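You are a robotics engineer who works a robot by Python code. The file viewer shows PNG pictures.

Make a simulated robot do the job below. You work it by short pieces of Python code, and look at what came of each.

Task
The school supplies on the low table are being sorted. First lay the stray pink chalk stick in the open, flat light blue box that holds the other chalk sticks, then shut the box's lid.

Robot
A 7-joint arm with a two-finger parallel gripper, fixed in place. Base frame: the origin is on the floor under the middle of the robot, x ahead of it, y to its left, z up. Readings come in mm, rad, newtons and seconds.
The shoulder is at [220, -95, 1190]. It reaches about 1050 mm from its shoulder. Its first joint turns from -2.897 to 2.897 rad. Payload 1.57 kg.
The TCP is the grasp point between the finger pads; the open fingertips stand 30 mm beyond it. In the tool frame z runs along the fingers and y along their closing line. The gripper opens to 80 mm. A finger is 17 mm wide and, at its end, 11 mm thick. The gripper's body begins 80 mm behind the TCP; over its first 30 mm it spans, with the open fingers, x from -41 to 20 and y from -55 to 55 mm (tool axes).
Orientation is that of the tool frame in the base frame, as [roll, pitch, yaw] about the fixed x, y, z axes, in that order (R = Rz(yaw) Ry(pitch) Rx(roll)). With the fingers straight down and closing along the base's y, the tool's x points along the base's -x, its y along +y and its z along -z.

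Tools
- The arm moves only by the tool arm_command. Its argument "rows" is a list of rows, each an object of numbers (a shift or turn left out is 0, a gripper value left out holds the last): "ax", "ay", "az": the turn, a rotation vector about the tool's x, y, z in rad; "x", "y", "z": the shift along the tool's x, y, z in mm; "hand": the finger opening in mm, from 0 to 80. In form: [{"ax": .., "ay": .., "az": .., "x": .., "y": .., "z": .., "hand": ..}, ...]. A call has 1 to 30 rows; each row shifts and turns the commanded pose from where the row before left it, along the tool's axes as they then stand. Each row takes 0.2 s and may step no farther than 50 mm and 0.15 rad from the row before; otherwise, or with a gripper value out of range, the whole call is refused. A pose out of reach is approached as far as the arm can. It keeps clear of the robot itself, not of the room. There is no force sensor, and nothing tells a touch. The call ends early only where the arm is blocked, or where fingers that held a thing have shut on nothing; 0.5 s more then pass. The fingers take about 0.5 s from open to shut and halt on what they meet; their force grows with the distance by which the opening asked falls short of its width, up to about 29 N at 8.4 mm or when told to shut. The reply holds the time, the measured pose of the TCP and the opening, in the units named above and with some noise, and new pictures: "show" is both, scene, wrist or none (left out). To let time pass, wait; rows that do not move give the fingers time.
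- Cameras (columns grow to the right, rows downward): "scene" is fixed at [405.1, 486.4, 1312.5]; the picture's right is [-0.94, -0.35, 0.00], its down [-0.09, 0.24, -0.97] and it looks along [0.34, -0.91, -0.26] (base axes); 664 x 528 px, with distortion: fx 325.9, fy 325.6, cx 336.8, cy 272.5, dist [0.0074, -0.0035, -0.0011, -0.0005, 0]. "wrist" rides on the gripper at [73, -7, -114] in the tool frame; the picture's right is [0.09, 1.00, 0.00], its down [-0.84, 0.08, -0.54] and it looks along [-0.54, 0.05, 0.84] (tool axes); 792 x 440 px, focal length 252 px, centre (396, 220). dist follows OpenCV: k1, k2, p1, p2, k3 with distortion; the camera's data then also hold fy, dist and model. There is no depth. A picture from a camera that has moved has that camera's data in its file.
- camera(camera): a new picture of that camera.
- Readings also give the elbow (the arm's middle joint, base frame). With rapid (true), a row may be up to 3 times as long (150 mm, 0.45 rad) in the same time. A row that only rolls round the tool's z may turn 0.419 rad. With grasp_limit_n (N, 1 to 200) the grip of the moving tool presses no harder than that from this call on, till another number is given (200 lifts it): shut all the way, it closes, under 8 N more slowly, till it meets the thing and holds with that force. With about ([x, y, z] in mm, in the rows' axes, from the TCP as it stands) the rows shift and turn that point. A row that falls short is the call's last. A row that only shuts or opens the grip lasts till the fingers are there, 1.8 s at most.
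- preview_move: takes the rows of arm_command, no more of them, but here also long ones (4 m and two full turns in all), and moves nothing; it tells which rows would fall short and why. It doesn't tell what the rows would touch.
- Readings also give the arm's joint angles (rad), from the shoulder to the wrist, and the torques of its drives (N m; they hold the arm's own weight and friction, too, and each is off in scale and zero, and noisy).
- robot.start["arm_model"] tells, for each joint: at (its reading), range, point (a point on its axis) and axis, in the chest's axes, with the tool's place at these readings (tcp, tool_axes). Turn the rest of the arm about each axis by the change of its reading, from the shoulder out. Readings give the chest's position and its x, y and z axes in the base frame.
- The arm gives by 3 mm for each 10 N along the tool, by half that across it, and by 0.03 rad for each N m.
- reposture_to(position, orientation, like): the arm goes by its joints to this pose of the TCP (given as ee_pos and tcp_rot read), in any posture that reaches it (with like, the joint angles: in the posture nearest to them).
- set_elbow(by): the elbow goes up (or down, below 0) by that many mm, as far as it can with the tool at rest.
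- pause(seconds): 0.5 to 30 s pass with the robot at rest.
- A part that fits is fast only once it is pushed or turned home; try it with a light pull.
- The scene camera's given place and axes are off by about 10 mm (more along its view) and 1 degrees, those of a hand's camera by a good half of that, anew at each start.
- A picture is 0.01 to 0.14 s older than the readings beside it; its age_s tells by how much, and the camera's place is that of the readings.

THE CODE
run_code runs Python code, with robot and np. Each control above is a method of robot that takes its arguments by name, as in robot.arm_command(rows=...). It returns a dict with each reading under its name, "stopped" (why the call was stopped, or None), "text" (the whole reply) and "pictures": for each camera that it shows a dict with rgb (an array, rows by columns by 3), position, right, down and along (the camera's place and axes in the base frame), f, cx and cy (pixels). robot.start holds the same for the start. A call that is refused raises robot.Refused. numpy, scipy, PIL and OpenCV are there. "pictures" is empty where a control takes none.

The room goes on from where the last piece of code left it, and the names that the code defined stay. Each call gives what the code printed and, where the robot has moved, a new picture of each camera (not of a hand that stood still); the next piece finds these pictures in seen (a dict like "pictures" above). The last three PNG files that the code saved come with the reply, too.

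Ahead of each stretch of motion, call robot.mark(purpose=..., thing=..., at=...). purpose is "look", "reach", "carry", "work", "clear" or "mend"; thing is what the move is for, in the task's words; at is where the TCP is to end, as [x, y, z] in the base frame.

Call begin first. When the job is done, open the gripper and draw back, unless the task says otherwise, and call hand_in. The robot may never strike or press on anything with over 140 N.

Request:
begin()

```text
The code runs in /workdir/runs/start0.
time: 0.0
ee_pos: [306.6, -547.1, 886.2]
tcp_rot: [-3.139, 0.0, 3.14]
finger_gap: 80.2
joint angles: [1.365, 0.791, -0.012, 2.108, -0.049, 0.29, -1.471]
joint torques: [-0.38, -33.91, 0.3, -3.94, 0.09, -0.19, 0.08]
elbow: [290.6, -426.1, 1465.5]
chest position: [214.2, 9.3, 1192.6]
chest axes: [[1.0, 0.0004, 0.0053], [-0.0004, 1.0, -0.0082], [-0.0053, 0.0082, 1.0]]
at 0 s; pictures: scene, wrist
```

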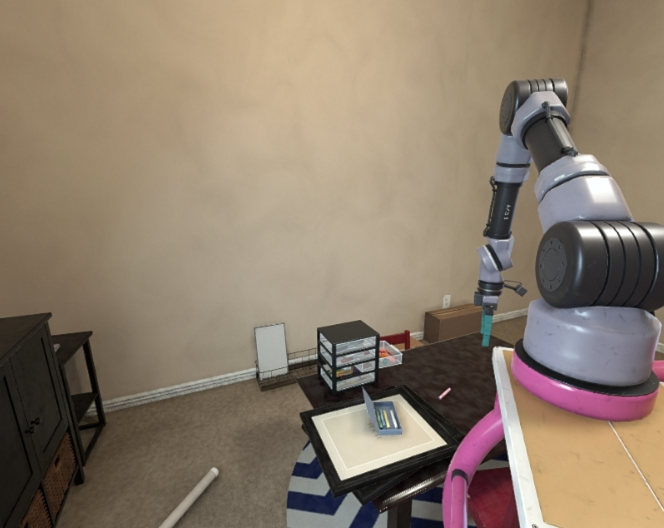

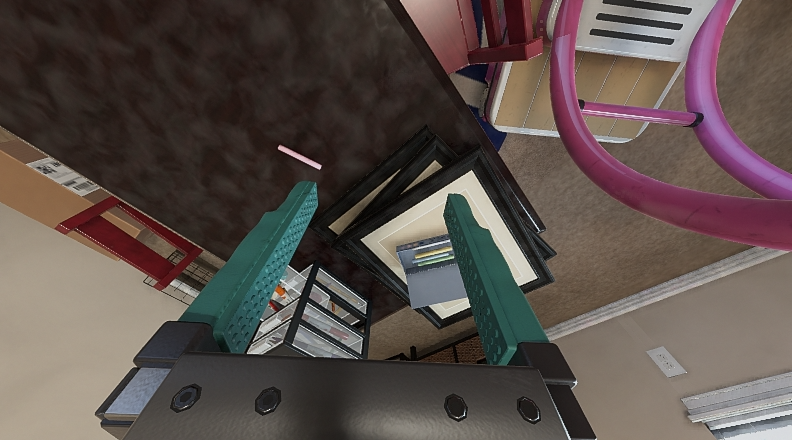

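```python
import numpy as np, cv2
from PIL import Image
s=robot.start
print(s.keys())
print(s['arm_model'])
for k,p in s['pictures'].items():
    print(k,{a:b for a,b in p.items() if a!='rgb'})
def crop(rgb,x0,y0,x1,y1,sc,name):
    im=Image.fromarray(rgb[y0:y1,x0:x1]).resize(((x1-x0)*sc,(y1-y0)*sc),Image.BICUBIC); im.save(name)
crop(s['pictures']['scene']['rgb'],340,365,480,465,8,'a.png')
crop(s['pictures']['wrist']['rgb'],370,210,490,320,8,'b.png')
crop(s['pictures']['wrist']['rgb'],260,120,340,190,10,'c.png')
```

```text
dict_keys(['stopped', 'text', 'time', 'ee_pos', 'tcp_rot', 'finger_gap', 'joint angles', 'joint torques', 'elbow', 'chest position', 'chest axes', 'pictures', 'arm_model'])
{'at': [1.36467, 0.78994, -0.01274, 2.10906, -0.04817, 0.28938, -1.47061], 'range': [[-2.86234, 2.86234], [-1.46608, 2.05949], [-2.56563, 2.56563], [0.03491, 2.56563], [-2.86234, 2.86234], [-2.86234, 2.86234], [-3.00197, 3.00197]], 'point': [[5.5, -103.5, -153.5], [6.3, -104.8, -3.5], [25.7, -196.2, 87.4], [76.2, -437.3, 270.5], [88.2, -504.2, 159.9], [96.9, -564.3, -95.1], [96.2, -563.2, -165.1]], 'axis': [[-0.0053, 0.0082, -1.0], [0.9788, 0.2047, -0.0035], [0.1491, -0.7011, 0.6973], [0.9805, 0.196, -0.0126], [0.0333, -0.2293, -0.9728], [0.8567, 0.0946, -0.5071], [-0.0097, 0.0153, -0.9998]], 'slides': [False, False, False, False, False, False, False], 'tcp': [94.7, -560.9, -320.0], 'tool_axes': [[-1.0, -0.0005, 0.0097], [-0.0003, 0.9999, 0.0153], [-0.0097, 0.0153, -0.9998]]}
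scene {'position': array([ 405.1,  486.4, 1312.5]), 'right': array([-0.937 , -0.3493,  0.    ]), 'down': array([-0.0897,  0.2405, -0.9665]), 'along': array([ 0.3376, -0.9056, -0.2567]), 'f': 325.9, 'cx': 336.8, 'cy': 272.5, 'fy': 325.6, 'dist': array([ 0.0074, -0.0035, -0.0011, -0.0005,  0.    ]), 'model': 'radial', 'age_s': 0.062}
wrist {'position': array([ 232.9, -553.2,  999. ]), 'right': array([-0.0928,  0.9957, -0.0011]), 'down': array([0.8361, 0.0785, 0.5429]), 'along': array([ 0.5406,  0.0495, -0.8398]), 'f': 252.1, 'cx': 396.0, 'cy': 220.0, 'age_s': 0.027}
at 0 s; pictures: a.png, b.png, c.png
```

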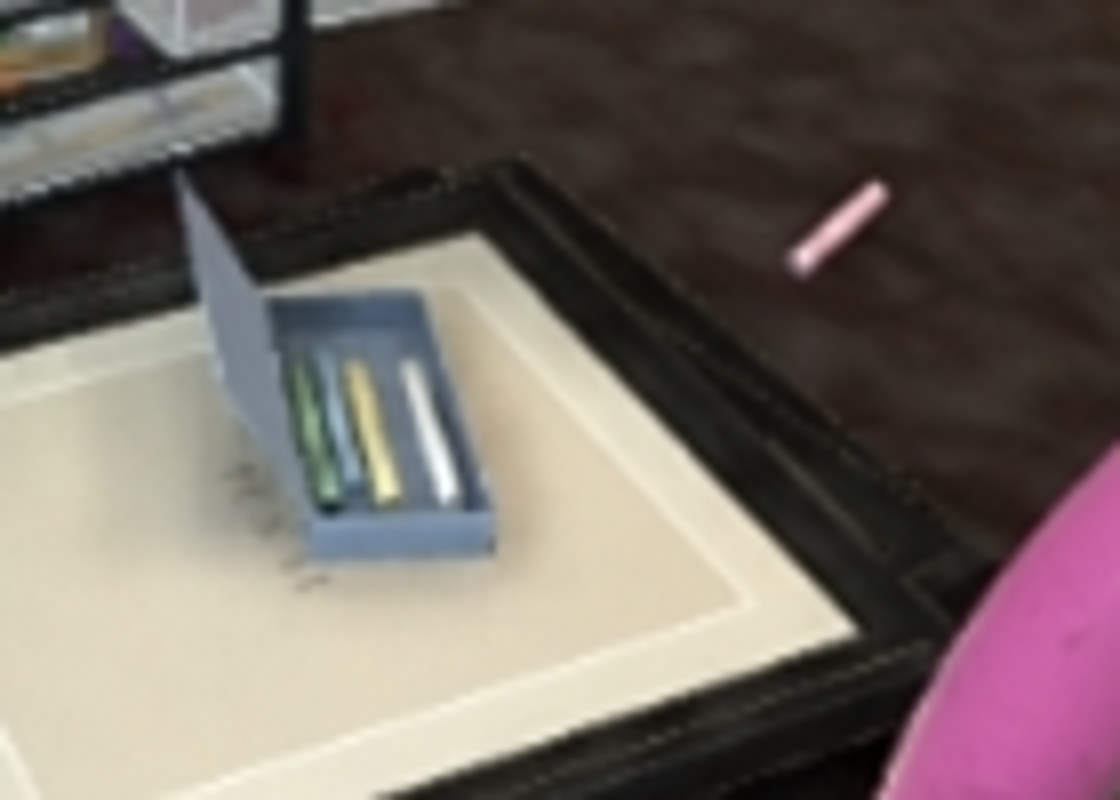

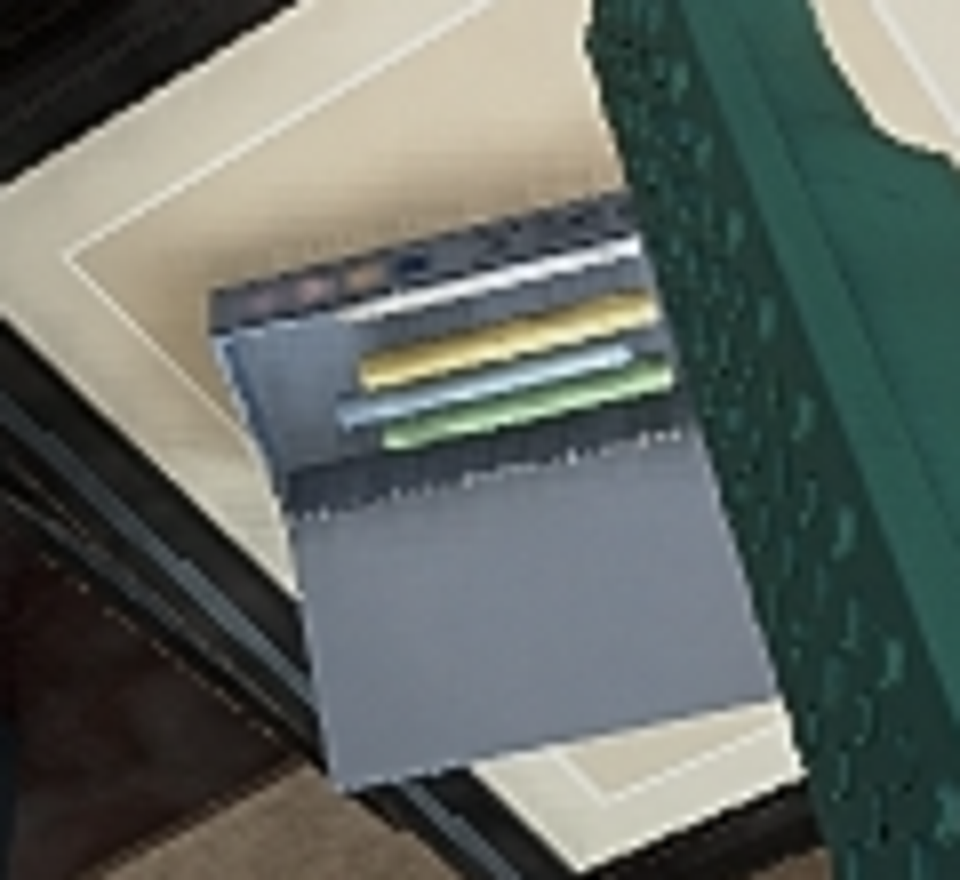

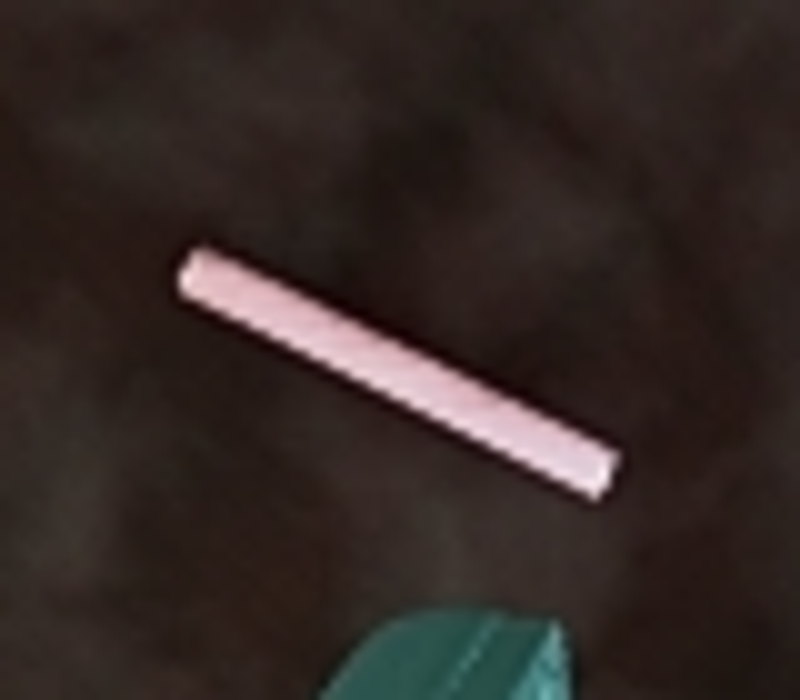

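```python
from scipy.spatial.transform import Rotation as Rot
np.set_printoptions(precision=3,suppress=True)
def ray(p,u,v):
    if 'dist' in p:
        K=np.array([[p['f'],0,p['cx']],[0,p['fy'],p['cy']],[0,0,1]])
        x,y=cv2.undistortPoints(np.array([[[u,v]]],float),K,np.array(p['dist']))[0,0]
    else: x,y=(u-p['cx'])/p['f'],(v-p['cy'])/p['f']
    d=x*p['right']+y*p['down']+p['along']; return np.array(p['position']),d/np.linalg.norm(d)
def tri(rs):
    A=np.zeros((3,3));b=np.zeros(3)
    for o,d in rs:
        M=np.eye(3)-np.outer(d,d);A+=M;b+=M@o
    X=np.linalg.solve(A,b)
    return X,[round(float(np.linalg.norm(np.cross(X-o,d))),1) for o,d in rs]
def onz(p,u,v,z):
    o,d=ray(p,u,v);return o+d*(z-o[2])/d[2]
def proj(p,X):
    d=np.array(X)-p['position'];z=d@p['along'];return np.array([p['cx']+p['f']*(d@p['right'])/z,p['cy']+p['f']*(d@p['down'])/z])
def uc(X,Y,x0,y0,sc): return (x0+(X+.5)/sc-.5,y0+(Y+.5)/sc-.5)
S0=s['pictures']['scene'];W0=s['pictures']['wrist']
a=lambda X,Y:ray(S0,*uc(X,Y,340,365,8)); b=lambda X,Y:ray(W0,*uc(X,Y,370,210,8)); c=lambda X,Y:ray(W0,*uc(X,Y,260,120,10))
print('chalk near',tri([a(797,266),c(610,478)]))
print('chalk far',tri([a(882,190),c(188,270)]))
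print('box front far top',tri([a(418,292),b(213,335)]))
print('hinge far',tri([a(262,297),b(288,520)]))
print('lid far top',tri([a(178,170),b(336,792)]))
print('mat corner',tri([a(457,283),b(66,260)]))
crop(S0['rgb'],280,300,520,528,4,'a.png')
crop(W0['rgb'],240,100,600,380,3,'b.png')
```

```text
chalk near (array([ 422.702, -683.104,  520.433]), [7.7, 7.7])
chalk far (array([ 386.898, -758.252,  523.232]), [8.3, 8.3])
box front far top (array([ 575.731, -518.945,  579.433]), [6.1, 6.1])
hinge far (array([ 639.659, -491.24 ,  580.606]), [6.9, 6.9])
lid far top (array([ 674.418, -476.616,  645.462]), [6.4, 6.4])
mat corner (array([ 566.269, -559.09 ,  560.862]), [8.1, 8.1])
at 0 s; pictures: a.png, b.png
```

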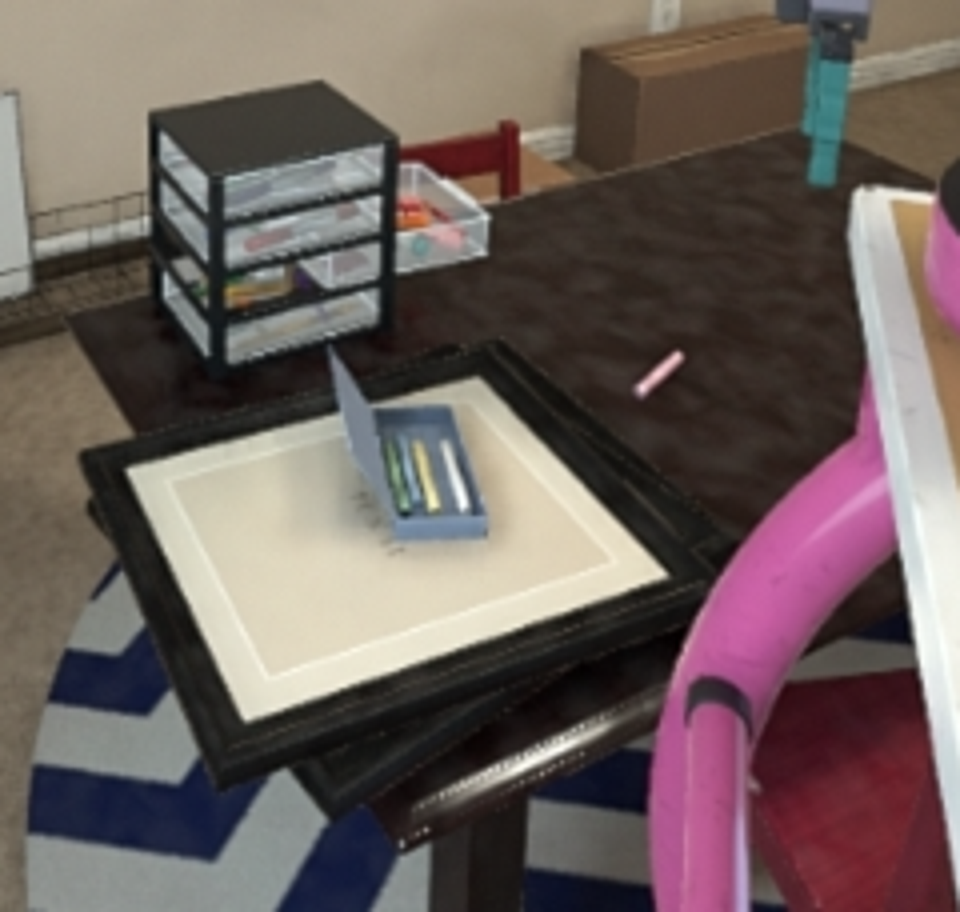

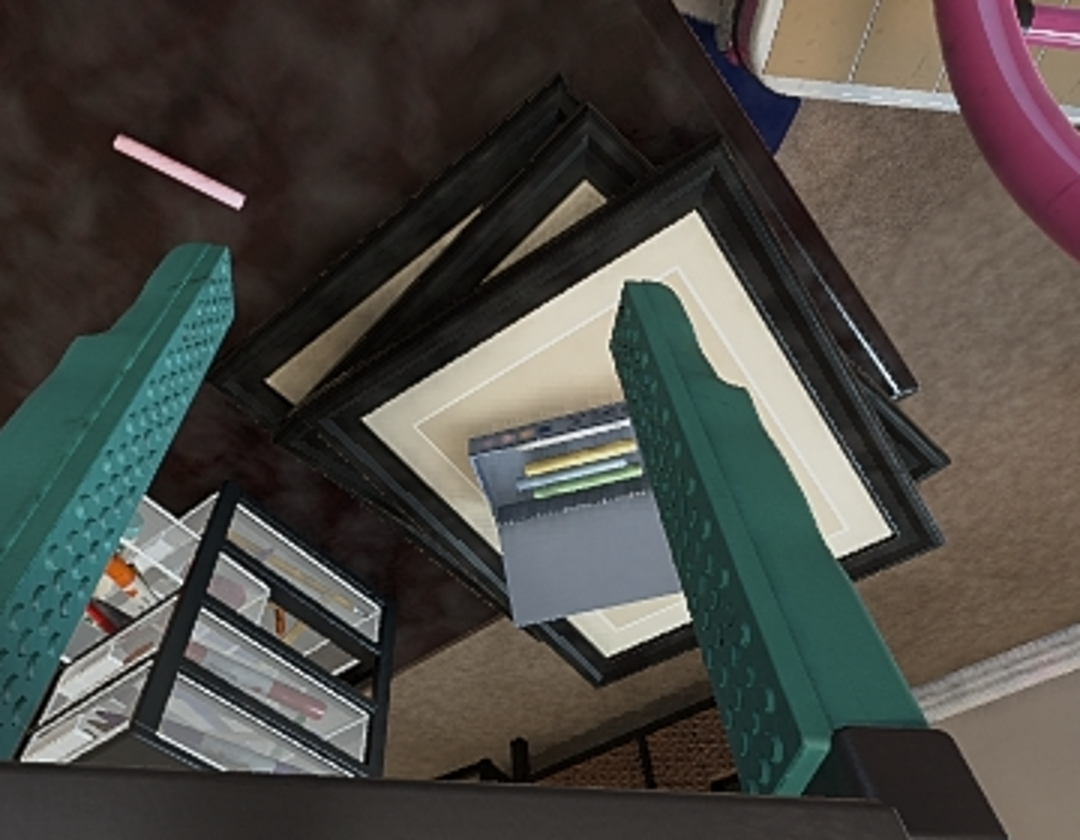

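```python
def Rdown(deg):
    t=np.radians(deg);x=np.array([np.cos(t),np.sin(t),0]);z=np.array([0,0,-1.]);return np.column_stack([x,np.cross(z,x),z])
def pose(r): return np.array(r['ee_pos'],float),Rot.from_euler('xyz',r['tcp_rot']).as_matrix()
def rows_from(P0,R0,poses):
    rows=[]
    for P,R,h in poses:
        d=R0.T@(P-P0);w=Rot.from_matrix(R0.T@R).as_rotvec()
        row=dict(x=float(d[0]),y=float(d[1]),z=float(d[2]),ax=float(w[0]),ay=float(w[1]),az=float(w[2]))
        if h is not None: row['hand']=float(h)
        rows.append(row);P0,R0=P,R
    return rows
def line(P0,R0,P1,R1,n,h0=None,h1=None,ease=True):
    w=Rot.from_matrix(R0.T@R1).as_rotvec();out=[]
    for i in range(1,n+1):
        t=i/n
        if ease: t=0.5*t+0.5*(3*t*t-2*t**3)
        out.append((P0+(np.array(P1)-P0)*t,R0@Rot.from_rotvec(w*t).as_matrix(),None if h1 is None else h0+(h1-h0)*t))
    return out
P0,R0=pose(s)
for g,bx in((244.5,293.5),(64.5,113.5)):
    ps=[(np.array([405,-720,680.]),Rdown(g),None),(np.array([405,-720,546.]),Rdown(g),None),(np.array([420,-690,680.]),Rdown(g),None),(np.array([580,-455,680.]),Rdown(bx),None),(np.array([580,-455,600.]),Rdown(bx),None),(np.array([680,-410,690.]),Rdown(bx),None)]
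    print(robot.preview_move(rows=rows_from(P0,R0,ps))['text'])
for y in(-40,40):
    for x in(-8.5,8.5):
        print(x,y,proj(W0,P0+R0@np.array([x,y,30])))
crop(W0['rgb'],260,165,340,245,10,'a.png')
crop(W0['rgb'],420,175,500,255,10,'b.png')
```

```text
every row is in reach
every row is in reach
-8.5 -40 [331.934 202.221]
8.5 -40 [330.733 177.795]
-8.5 40 [453.951 212.154]
8.5 40 [459.898 188.959]
at 0 s; pictures: scene, wrist, a.png, b.png
```

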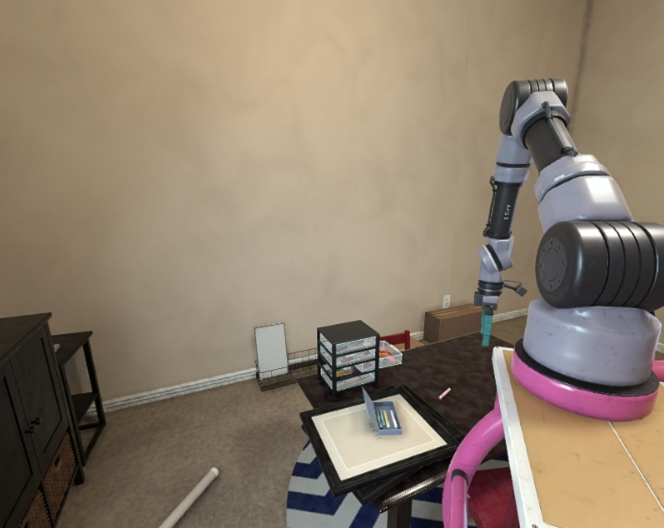

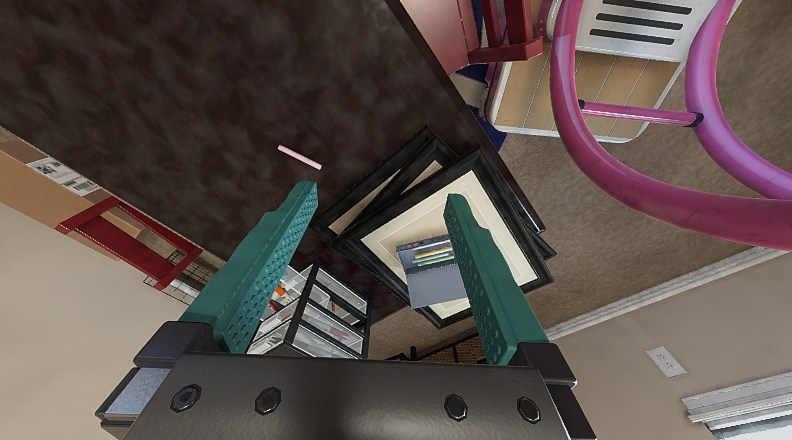

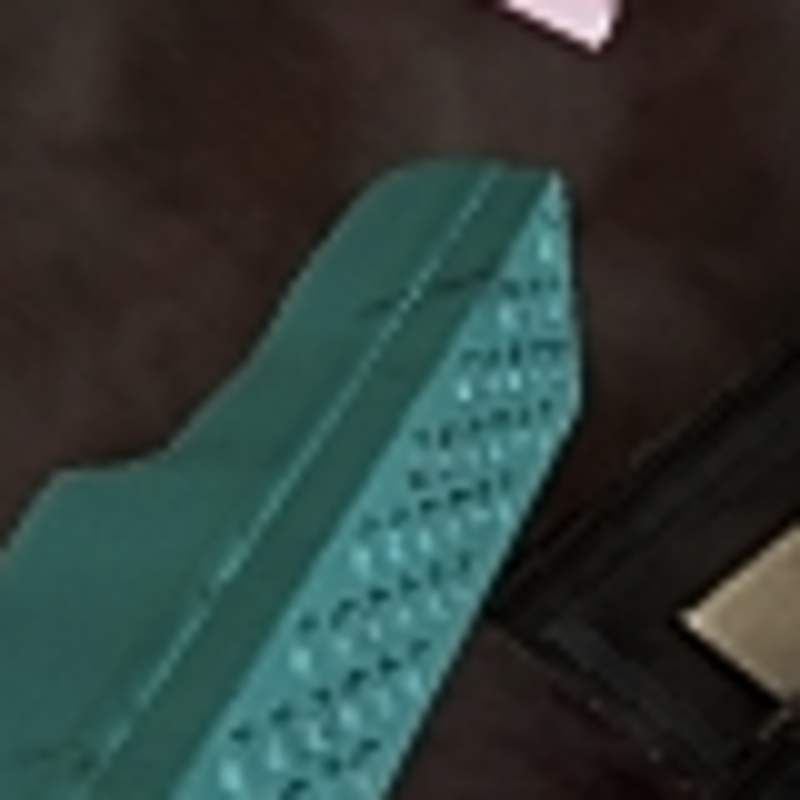

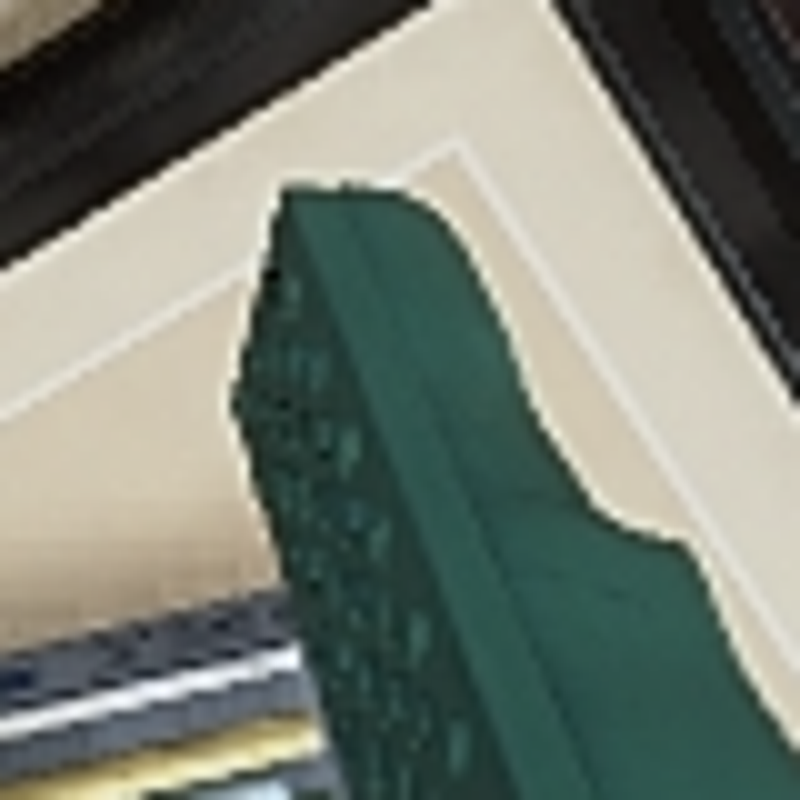

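```python
a=lambda X,Y:ray(S0,*uc(X,Y,280,300,4)); b=lambda X,Y:ray(W0,*uc(X,Y,240,100,3))
print('drawers foot',tri([a(390,335),b(228,482)]))
print('drawers top',tri([a(398,138),b(135,722)]))
print('drawers foot2',tri([a(218,378),b(392,600)]))
print('open drawer',onz(S0,*uc(488,212,280,300,4),612))
print('frame corner',tri([a(502,338),b(272,437)]), onz(W0,*uc(212,378,240,100,3),535),onz(W0,*uc(560,75,240,100,3),535))
print('mat corners',tri([a(477,376),b(361,418)]),tri([a(668,576),b(696,210)]),tri([a(246,721),b(893,536)]),tri([a(125,467),b(604,657)]))
for X,Y in((418,292),(262,297),(312,517),(493,513)): print(onz(S0,*uc(X,Y,340,365,8),584))
```

```text
drawers foot (array([ 675.072, -712.392,  511.932]), [10.4, 10.4])
drawers top (array([ 669.094, -709.274,  736.244]), [4.3, 4.3])
drawers foot2 (array([ 813.266, -570.568,  515.267]), [6.2, 6.2])
open drawer [ 587.899 -810.624  612.   ]
frame corner (array([ 556.517, -651.611,  581.312]), [17.8, 17.8]) [ 564.359 -714.231  535.   ] [ 327.569 -491.22   535.   ]
mat corners (array([ 564.026, -598.411,  560.257]), [6.4, 6.4]) (array([ 386.147, -398.579,  560.924]), [6.3, 6.3]) (array([ 642.198, -170.789,  561.173]), [6.6, 6.6]) (array([ 821.934, -371.673,  557.932]), [5.9, 5.9])
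[ 569.357 -505.864  584.   ]
[ 632.465 -478.691  584.   ]
[ 580.993 -355.902  584.   ]
[ 515.741 -382.525  584.   ]
at 0 s; pictures: none, as the robot has not moved
```

```python
CP,CR=P0.copy(),R0.copy();CH=80
views=[(P0,R0,W0)];sviews=[(P0,R0,S0)]
def go(poses,show='both',**kw):
    global CP,CR,CH,last
    r=robot.arm_command(rows=rows_from(CP,CR,poses),show=show,**kw)
    CP,CR=poses[-1][0].copy(),poses[-1][1].copy()
    for p in poses:
        if p[2] is not None: CH=p[2]
    last=r;print(r['text'])
    P,R=pose(r);print('err',P-CP,Rot.from_matrix(R@CR.T).as_rotvec())
    if 'wrist' in r['pictures']: views.append((P,R,r['pictures']['wrist']))
    if 'scene' in r['pictures']: sviews.append((P,R,r['pictures']['scene']))
    return r
robot.mark(purpose='reach',thing='pink chalk stick',at=[405,-715,548])
r=go(line(CP,CR,np.array([402,-712,680.]),Rdown(244.5),11,80,40))
```

```text
time: 3.4
ee_pos: [403.2, -712.6, 675.5]
tcp_rot: [-3.136, 0.003, -2.012]
finger_gap: 39.5
joint angles: [1.407, 1.438, 0.211, 1.234, -0.585, 0.604, -2.281]
joint torques: [0.02, -44.78, 2.54, -3.73, -0.1, -0.16, 0.18]
elbow: [300.3, -525.1, 1209.4]
joints allow a turn about the tool's z of: [6.283, -0.873]
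chest position: [214.2, 8.8, 1192.6]
chest axes: [[1.0, 0.0, 0.0052], [0.0, 1.0, -0.0078], [-0.0052, 0.0078, 1.0]]
err [ 1.2 -0.6 -4.5] [ 0.    -0.006  0.004]
at 3 s; pictures: scene, wrist
```

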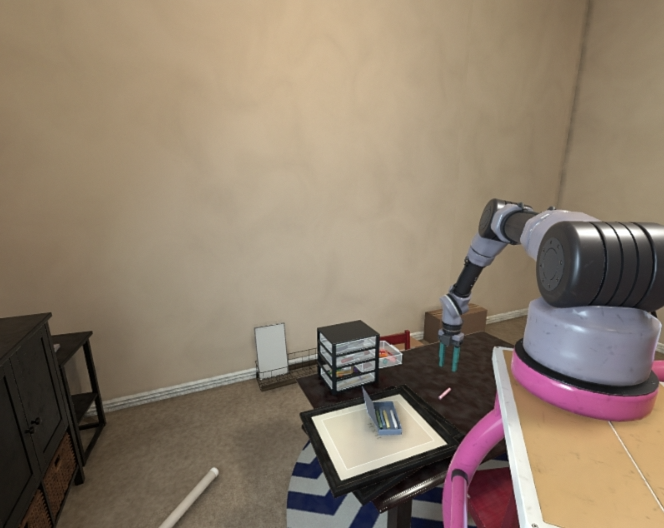

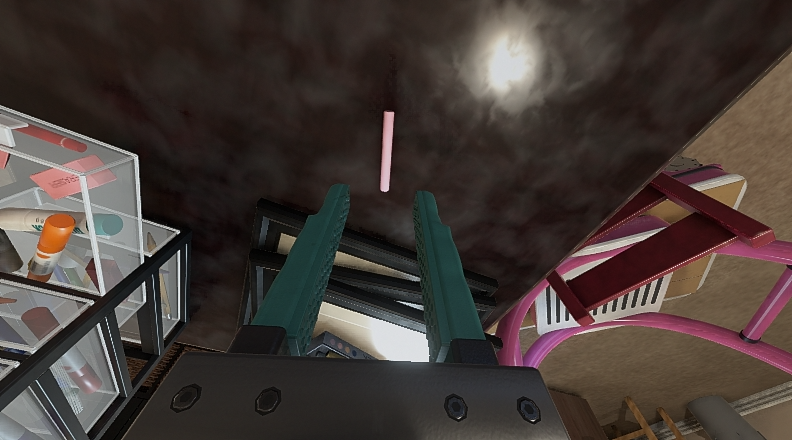

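```python
W1=views[1][2];S1=sviews[1][2]
crop(W1['rgb'],320,100,450,220,8,'a.png')
crop(W1['rgb'],120,160,540,380,3,'b.png')
crop(S1['rgb'],420,320,480,410,10,'c.png')
for P,R,W in views: print(R.T@(W['position']-P),R.T@W['right'],R.T@W['down'],R.T@W['along'],W['age_s'])
for i in range(4):
    r=robot.camera(camera='wrist');print(r.keys(),r.get('ee_pos'),r.get('tcp_rot'),r['pictures']['wrist']['position'])
```

```text
[  73.69    -6.51  -112.784] [ 0.094  0.996 -0.001] [-0.836  0.078 -0.543] [-0.541  0.053  0.84 ] 0.027
[  73.082   -7.447 -114.48 ] [ 0.092  0.996 -0.001] [-0.838  0.077 -0.541] [-0.538  0.05   0.841] 0.021
dict_keys(['stopped', 'text', 'taken', 'pictures']) None None [ 378.  -781.9  789.8]
dict_keys(['stopped', 'text', 'taken', 'pictures']) None None [ 378.  -781.9  789.8]
dict_keys(['stopped', 'text', 'taken', 'pictures']) None None [ 378.  -781.9  789.8]
dict_keys(['stopped', 'text', 'taken', 'pictures']) None None [ 378.  -781.9  789.8]
at 3 s; pictures: a.png, b.png, c.png
```

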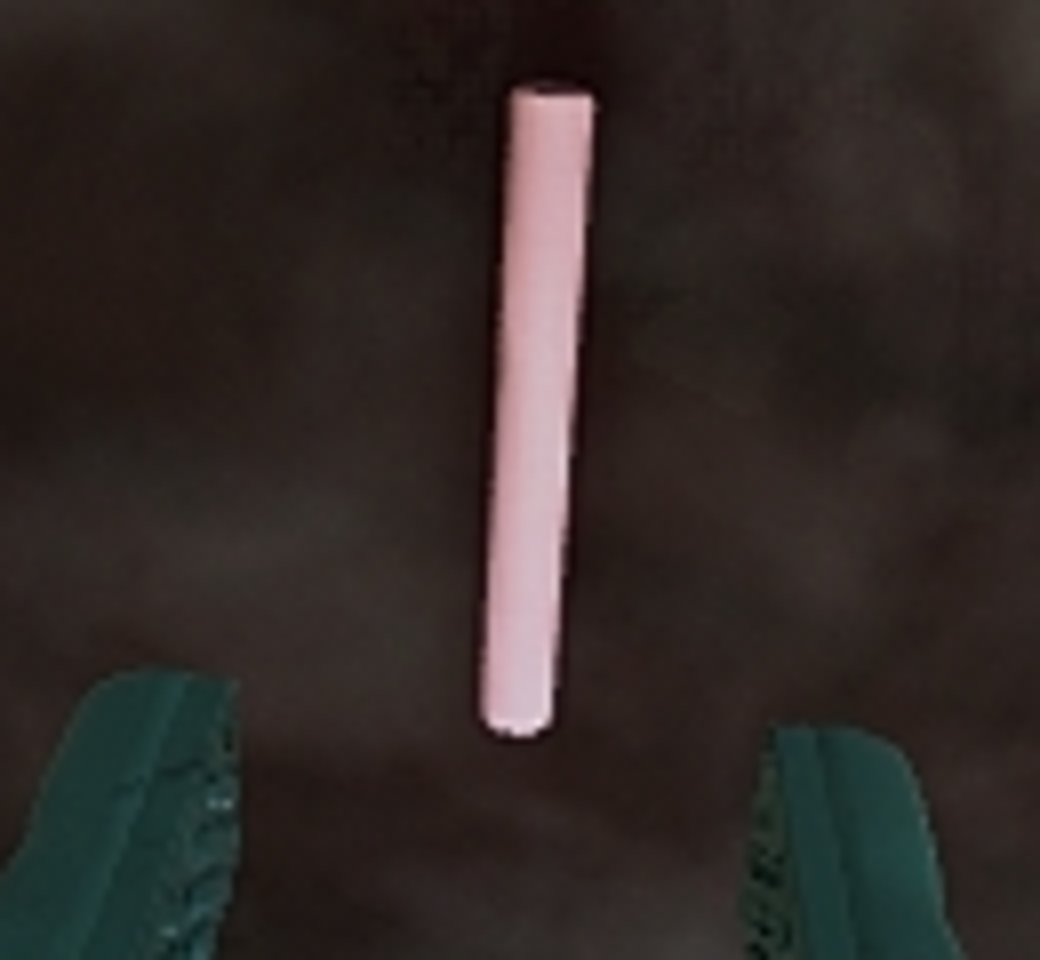

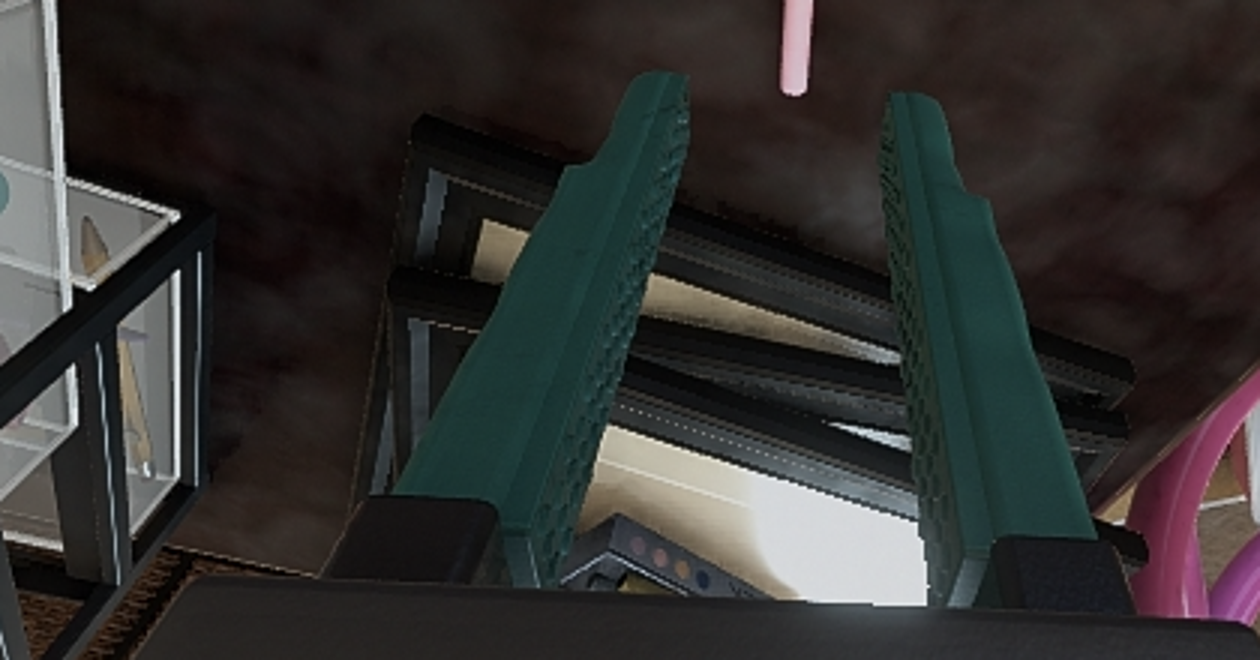

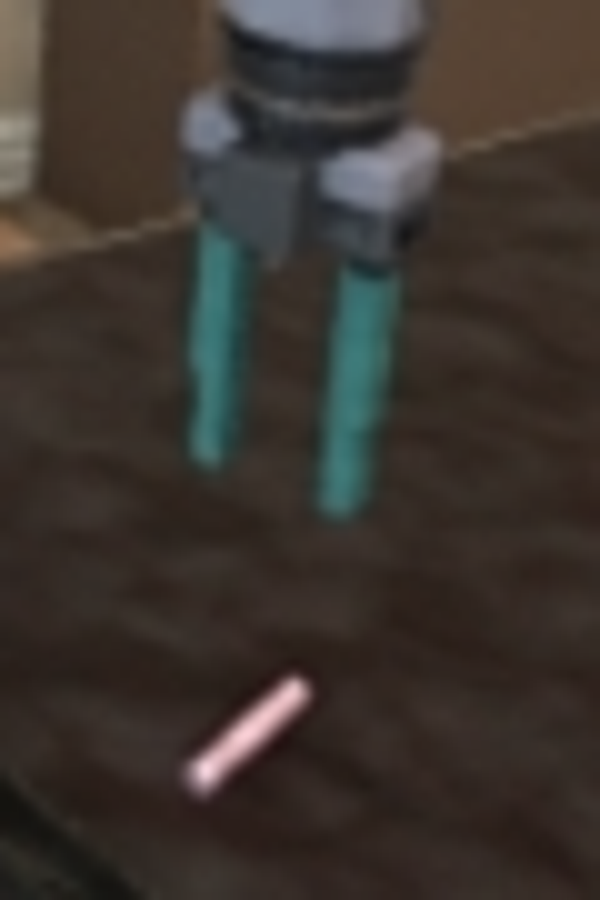

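```python
from scipy.optimize import least_squares
def camR(p): 
    M=np.column_stack([p['right'],p['down'],p['along']]);U,_,V=np.linalg.svd(M);return U@V
tm=np.array([73.2,-7,-114.]); Rm=Rot.from_matrix([R.T@camR(W) for P,R,W in views]).mean().as_matrix()
def toolpose(W):
    R=camR(W)@Rm.T; return W['position']-R@tm,R
obs=[] # (view, name, u, v, sigma)
def add(view,cr,d,sg=0.5):
    for k,(X,Y) in d.items(): obs.append((view,k,*uc(X,Y,*cr),sg))
add('S',(340,365,8),dict(cn=(797,266),cf=(882,190),FFt=(418,292),HFt=(262,297),LF=(178,170),mi=(457,283)))
add('S',(280,300,4),dict(m1=(477,376),m2=(668,576),m3=(246,721),m4=(125,467)))
add(0,(260,120,10),dict(cn=(608,477),cf=(190,271)))
add(0,(370,210,8),dict(FFt=(213,335),FFb=(211,291),HFt=(288,520),LF=(336,792),mi=(66,260)))
add(0,(240,100,3),dict(m1=(361,418),m2=(696,210),m3=(893,536),m4=(604,657),lm=(263,379)))
add(1,(320,100,8),dict(cf=(554,92),cn=(517,724)))
add(1,(120,160,3),dict(lm=(483,218),FFb=(617,514),FFt=(608,550)),0.7)
tips=[((8.5,-40.1),(315.3,181.7)),((-8.5,-40.1),(317.7,205)),((8.5,40.1),(448,193)),((-8.5,40.1),(442.8,215)),((8.5,-19.9),uc(236,680,320,100,8)),((8.5,19.9),uc(773,725,320,100,8))]
stips=[(1,(0,-25,30),uc(209,470,420,320,10)),(1,(0,25,30),uc(341,520,420,320,10)),(0,(0,45,30),uc(823,186,280,300,4))]
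def wcam(x,P,R): return P+R@(tm+x[:3]),R@Rm@Rot.from_rotvec(x[3:6]).as_matrix()
def pw(C,RC,X,off=-.5):
    d=RC.T@(X-C);return np.array([396+off+252.1*d[0]/d[2],220+off+252.1*d[1]/d[2]])
KS=np.array([[S0['f'],0,S0['cx']],[0,S0['fy'],S0['cy']],[0,0,1]])
def psn(x,X):
    RC=camR(S0)@Rot.from_rotvec(x[9:12]).as_matrix();d=RC.T@(X-S0['position']-x[6:9])
    return cv2.projectPoints(d[None],np.zeros(3),np.zeros(3),KS,S0['dist'])[0][0,0]
samez=[('cn','cf'),('m1','m2'),('m2','m3'),('m3','m4'),('m1','mi'),('FFt','HFt')]
def BA():
    names=sorted({o[1] for o in obs});TP=[toolpose(v[2]) for v in views]
    X0=[tri([ray(S0 if o[0]=='S' else views[o[0]][2],o[2],o[3]) for o in obs if o[1]==n])[0] for n in names]
    nv=len(views)
    def res(x):
        pts=dict(zip(names,x[14+6*nv:].reshape(-1,3)));r=[];dv=x[14:14+6*nv].reshape(-1,6)
        T=[(P+d[:3],Rot.from_rotvec(d[3:]).as_matrix()@R) for (P,R),d in zip(TP,dv)]
        for v,n,u,w,sg in obs:
            q=psn(x,pts[n]) if v=='S' else pw(*wcam(x,*T[v]),pts[n]);r+=list((q-(u,w))/sg)
        for (a,b),uv in tips: r+=list((pw(*wcam(x,np.zeros(3),np.eye(3)),np.array([a+np.sign(a)*x[13],b,30+x[12]]))-uv)/.5)
        for v,t,uv in stips: r+=list((psn(x,T[v][0]+T[v][1]@np.array(t))-uv)/.7)
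        for a,b in samez: r.append((pts[a][2]-pts[b][2])/.7)
        r+=list(x[:3]/4)+list(x[3:6]/.009)+list(x[6:9]/10)+list(x[9:12]/.017)+[x[12]/.7,x[13]/.5]+list((dv[:,:3]/.5).ravel())+list((dv[:,3:]/.002).ravel())
        return np.array(r)
    o=least_squares(res,np.r_[np.zeros(14+6*nv),np.ravel(X0)],x_scale='jac',loss='soft_l1',f_scale=2)
    sd=np.sqrt(np.diag(np.linalg.inv(o.jac.T@o.jac)))
    print('cost',o.cost,len(o.fun),len(o.x),'max',np.abs(o.fun).max(),np.abs(o.fun).argmax());print(o.x[:14]);print(sd[:14])
    pts=dict(zip(names,o.x[14+6*nv:].reshape(-1,3)))
    for n,e in zip(names,sd[14+6*nv:].reshape(-1,3)): print(n,pts[n].round(1),e.round(1))
    return o.x,pts
X,pts=BA()
for v in views: print(v[0],toolpose(v[2])[0])
```

```text
cost 14.060443836694908 104 62 max 2.0566642346086854 79
[  3.339   8.227   6.022  -0.013   0.     -0.001   2.819 -14.628  -8.68
   0.011  -0.001   0.002  -0.42   -0.403]
[0.63  0.685 0.955 0.004 0.004 0.003 6.002 8.017 6.167 0.005 0.005 0.005
 0.724 0.152]
FFb [ 571.3 -512.8  579.3] [1.8 1.8 2.5]
FFt [ 572.3 -512.   596. ] [1.6 1.7 2.1]
HFt [ 636.7 -485.2  596.1] [2.1 2.  2.1]
LF [ 670.5 -470.7  658.9] [2.7 1.9 2.5]
cf [ 391.1 -742.3  542.6] [0.8 0.8 2.2]
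cn [ 423.8 -670.3  542.4] [0.8 1.1 2.1]
lm [ 555.7 -663.   548.3] [1.8 1.4 2.9]
m1 [ 562.1 -589.4  576.9] [1.9 1.7 2.3]
m2 [ 388.6 -396.8  576.8] [1.4 1.8 2.3]
m3 [ 638.8 -172.9  576.7] [2.9 3.4 2.4]
m4 [ 814.1 -367.6  576.5] [3.4 2.8 2.5]
mi [ 565.3 -551.6  577. ] [2.  1.7 2.4]
[ 306.6 -547.1  886.2] [ 306.255 -546.442  885.085]
[ 403.2 -712.6  675.5] [ 403.744 -712.887  675.88 ]
at 3 s; pictures: none, as the robot has not moved
```

```python
def wray(i,u,v):
    C,RC=wcam(X,*toolpose(views[i][2]));d=RC@np.array([(u-395.5)/252.1,(v-219.5)/252.1,1]);return C,d/np.linalg.norm(d)
def sray(u,v):
    RC=camR(S0)@Rot.from_rotvec(X[9:12]).as_matrix();x,y=cv2.undistortPoints(np.array([[[u,v]]],float),KS,S0['dist'])[0,0]
    d=RC@np.array([x,y,1]);return S0['position']+X[6:9],d/np.linalg.norm(d)
def hit(r,z): return r[0]+r[1]*(z-r[0][2])/r[1][2]
O=pts['FFt'];ew=pts['HFt']-O;ew[2]=0;ew/=np.linalg.norm(ew);el=np.cross([0,0,1],ew)
def bc(P): return np.array([(P-O)@ew,(P-O)@el,P[2]]).round(1)
print(np.degrees(np.arctan2(ew[1],ew[0])))
for n,(A,B) in dict(white=((338,318),(640,246)),yellow=((362,375),(655,305)),blue=((338,415),(632,352)),green=((385,438),(672,370))).items():
    print(n,bc(hit(wray(0,*uc(*A,370,210,8)),584)),bc(hit(wray(0,*uc(*B,370,210,8)),584)))
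for n,(A,B) in dict(white=((410,364),(449,495)),yellow=((354,366),(388,495)),blue=((327,355),(354,482)),green=((300,366),(329,497))).items():
    print(n,bc(hit(sray(*uc(*A,340,365,8)),584)),bc(hit(sray(*uc(*B,340,365,8)),584)))
for A in((418,292),(262,297),(312,517),(493,513)): print(bc(hit(sray(*uc(*A,340,365,8)),596)))
print(bc(pts['LF']))
print('dia',np.linalg.norm(hit(wray(1,*uc(497,400,320,100,8)),542.5)-hit(wray(1,*uc(574,405,320,100,8)),542.5)))
```

```text
22.579653468591555
white [ 13.2  30.5 584. ] [ 12.8 111.2 584. ]
yellow [ 34.5  31.5 584. ] [ 33.5 111.4 584. ]
blue [ 46.7  21.5 584. ] [ 47.8 102.6 584. ]
green [ 58.8  31.6 584. ] [ 57.3 111.7 584. ]
white [ 11.   29.8 584. ] [ 11.2 108.1 584. ]
yellow [ 34.7  30.1 584. ] [ 35.  107.1 584. ]
blue [ 44.9  22.6 584. ] [ 47.   99.4 584. ]
green [ 57.4  29.2 584. ] [ 58.3 107.3 584. ]
[  1.8  -1.4 596. ]
[ 69.4  -0.7 596. ]
[ 69.3 132.2 596. ]
[  0.1 132.8 596. ]
[106.5   0.4 658.9]
dia 9.35614010639926
at 3 s; pictures: none, as the robot has not moved
```

```python
def offs():
    P,R=toolpose(views[-1][2]);P=(2*P+views[-1][0])/3
    return P-CP,R@CR.T
e,E=offs();print(e,Rot.from_matrix(E).as_rotvec())
u=pts['cn']-pts['cf'];u[2]=0;u/=np.linalg.norm(u);G=pts['cf']+10.5*u;hd=np.degrees(np.arctan2(-u[1],-u[0]))
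robot.mark(purpose='reach',thing='pink chalk stick',at=[float(G[0]),float(G[1]),569])
r=go(line(CP,CR,np.array([G[0],G[1],596.])-e,E.T@Rdown(hd),4,40,28))
W2=views[2][2];S2=sviews[2][2]
crop(W2['rgb'],320,130,450,270,7,'a.png')
crop(W2['rgb'],120,160,540,380,3,'b.png')
crop(S2['rgb'],420,340,480,410,10,'c.png')
```

```text
[ 1.562 -0.792 -4.247] [-0.001 -0.006  0.002]
time: 4.6
ee_pos: [394.5, -730.6, 595.2]
tcp_rot: [3.135, 0.006, -2.003]
finger_gap: 27.8
joint angles: [1.41, 1.658, 0.229, 0.939, -0.604, 0.698, -2.389]
joint torques: [0.13, -45.8, 3.01, -3.82, 0.02, -0.17, 0.1]
elbow: [295.6, -516.1, 1113.9]
joints allow a turn about the tool's z of: [6.283, -0.698]
chest position: [214.2, 8.8, 1192.6]
chest axes: [[1.0, 0.0001, 0.0052], [0.0, 1.0, -0.0078], [-0.0052, 0.0078, 1.0]]
err [ 0.621  1.396 -5.047] [ 0.007 -0.003 -0.003]
at 5 s; pictures: scene, wrist, a.png, b.png, c.png
```

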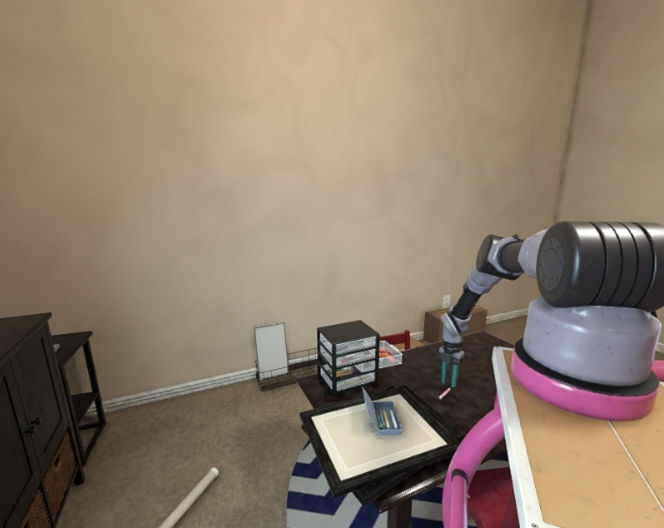

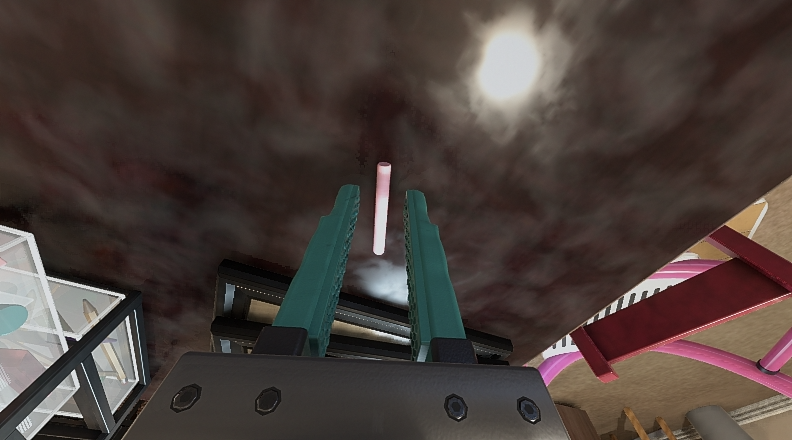

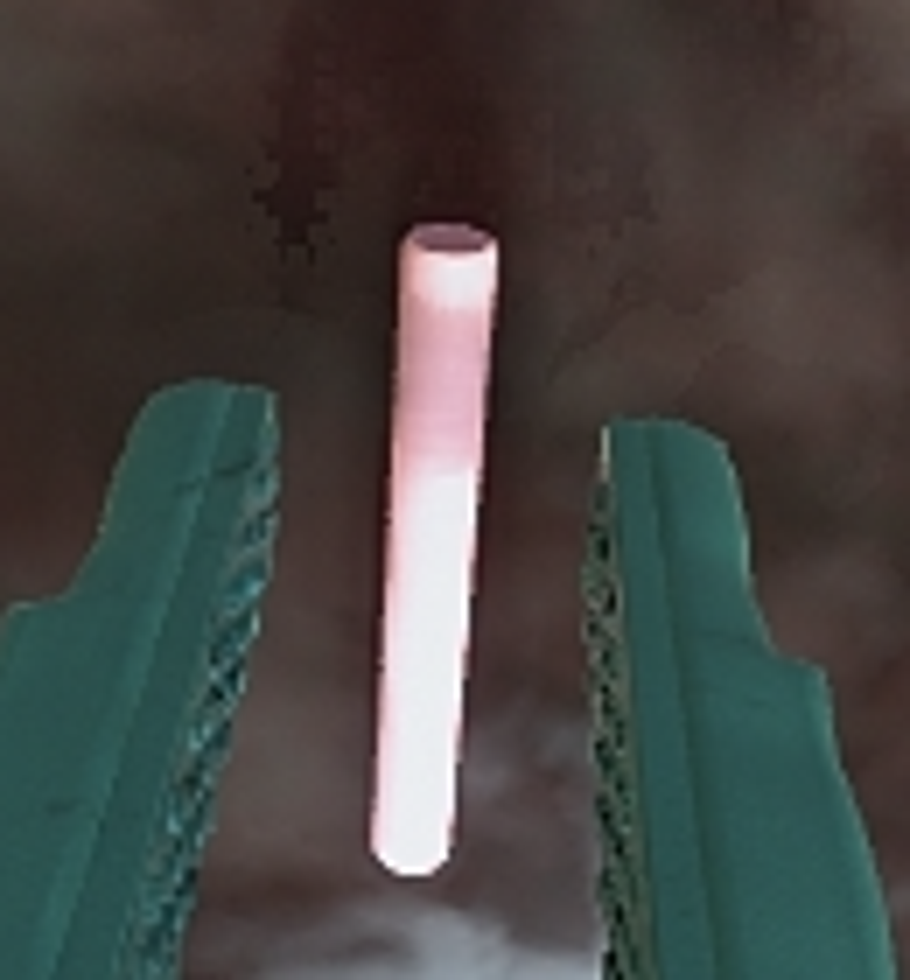

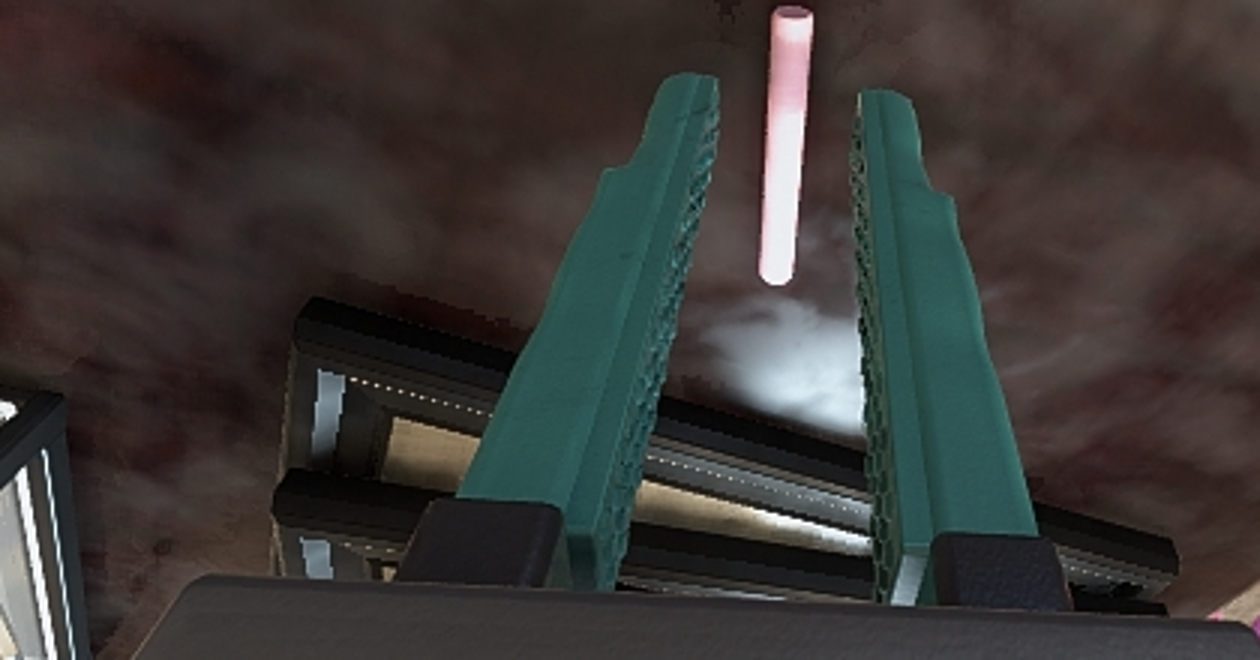

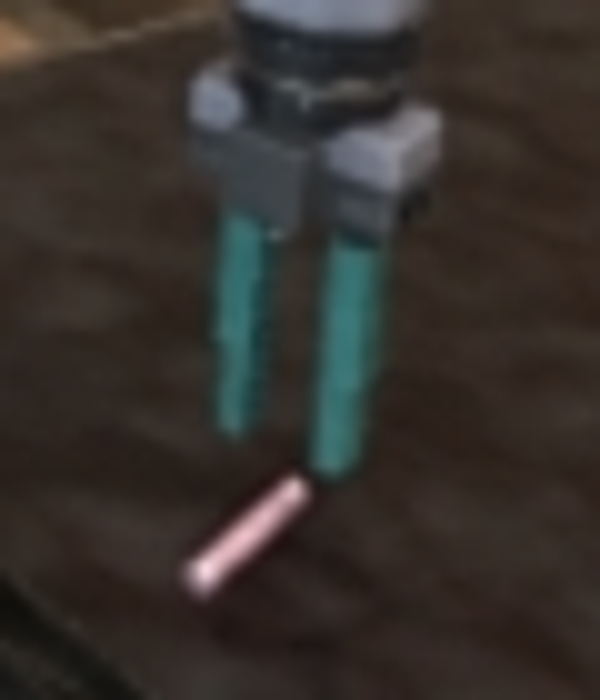

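```python
add(2,(320,130,7),dict(cf=(450,238),cn=(410,852)))
add(2,(120,160,3),dict(lm=(393,416)),0.7)
tips+=[((8.5,-13.9),uc(276,392,320,130,7)),((8.5,13.9),uc(606,423,320,130,7))]
stips+=[(2,(0,-19,30),uc(236,437,420,340,10)),(2,(0,19,30),uc(333,476,420,340,10))]
X,pts=BA()
P,R=toolpose(W2);print(P,views[2][0]);print(R.T@(pts['cf']-P),R.T@(pts['cn']-P))
z=pts['cf'][2]
print('dia',np.linalg.norm(hit(wray(2,*uc(401,245,320,130,7)),z)-hit(wray(2,*uc(499,250,320,130,7)),z)))
```

```text
cost 20.483245054641532 124 68 max 2.0125153547409167 93
[  2.894   8.05    5.391  -0.01    0.001   0.      4.429 -12.831  -9.902
   0.011   0.     -0.     -0.805  -0.454]
[0.567 0.623 0.978 0.003 0.004 0.003 5.829 7.628 5.926 0.005 0.004 0.005
 0.815 0.147]
FFb [ 570.9 -512.5  577.8] [1.7 1.7 2.1]
FFt [ 571.8 -511.9  594.8] [1.5 1.6 1.7]
HFt [ 636.1 -485.1  594.9] [2.1 1.8 1.8]
LF [ 670.1 -470.6  657.7] [2.6 1.8 2.3]
cf [ 390.2 -742.6  541. ] [0.6 0.6 1.6]
cn [ 423.  -670.5  540.7] [0.7 1.  1.5]
lm [ 554.8 -663.   547.5] [1.5 1.3 2. ]
m1 [ 561.3 -589.3  576. ] [1.8 1.6 2. ]
m2 [ 387.9 -396.3  575.9] [1.4 1.6 2.1]
m3 [ 638.3 -172.3  575.6] [2.8 3.1 2.2]
m4 [ 813.3 -367.3  575.4] [3.3 2.6 2.2]
mi [ 564.5 -551.5  576.2] [1.9 1.6 2.1]
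[ 394.596 -731.092  596.289] [ 394.5 -730.6  595.2]
[12.575 -1.153 55.177] [-66.646  -0.678  55.891]
dia 9.531811088996818
at 5 s; pictures: none, as the robot has not moved
```

```python
T=CP+R@np.array([2,-1.1,28.5])
ps=line(CP,CR,T,CR,4,28,22)+[(T,CR,22)]
r=go(ps)
W3=views[3][2]
crop(W3['rgb'],320,160,450,300,7,'a.png')
C,RC=wcam(X,*toolpose(W3))
for n in('cf','cn'): print((pw(C,RC,pts[n])+.5-(320,160))*7-.5)
P,R=toolpose(W3);print(P,R.T@(pts['cf']-P),R.T@(pts['cn']-P))
```

```text
time: 5.9
ee_pos: [394.2, -731.8, 569.0]
tcp_rot: [3.136, 0.002, -1.995]
finger_gap: 21.6
joint angles: [1.405, 1.735, 0.236, 0.838, -0.609, 0.719, -2.423]
joint torques: [-0.09, -45.49, 2.31, -4.0, -0.01, -0.25, 0.06]
elbow: [298.0, -510.6, 1081.4]
joints allow a turn about the tool's z of: [6.283, -0.698]
chest position: [214.2, 8.8, 1192.6]
chest axes: [[1.0, 0.0001, 0.0052], [0.0, 1.0, -0.0078], [-0.0052, 0.0078, 1.0]]
err [ 0.229  2.291 -2.732] [ 0.003 -0.002  0.005]
[439.819 158.919]
[390.22  818.493]
[ 394.849 -731.61   569.159] [11.964 -0.404 28.104] [-67.261  -0.674  28.475]
at 6 s; pictures: scene, wrist, a.png
```

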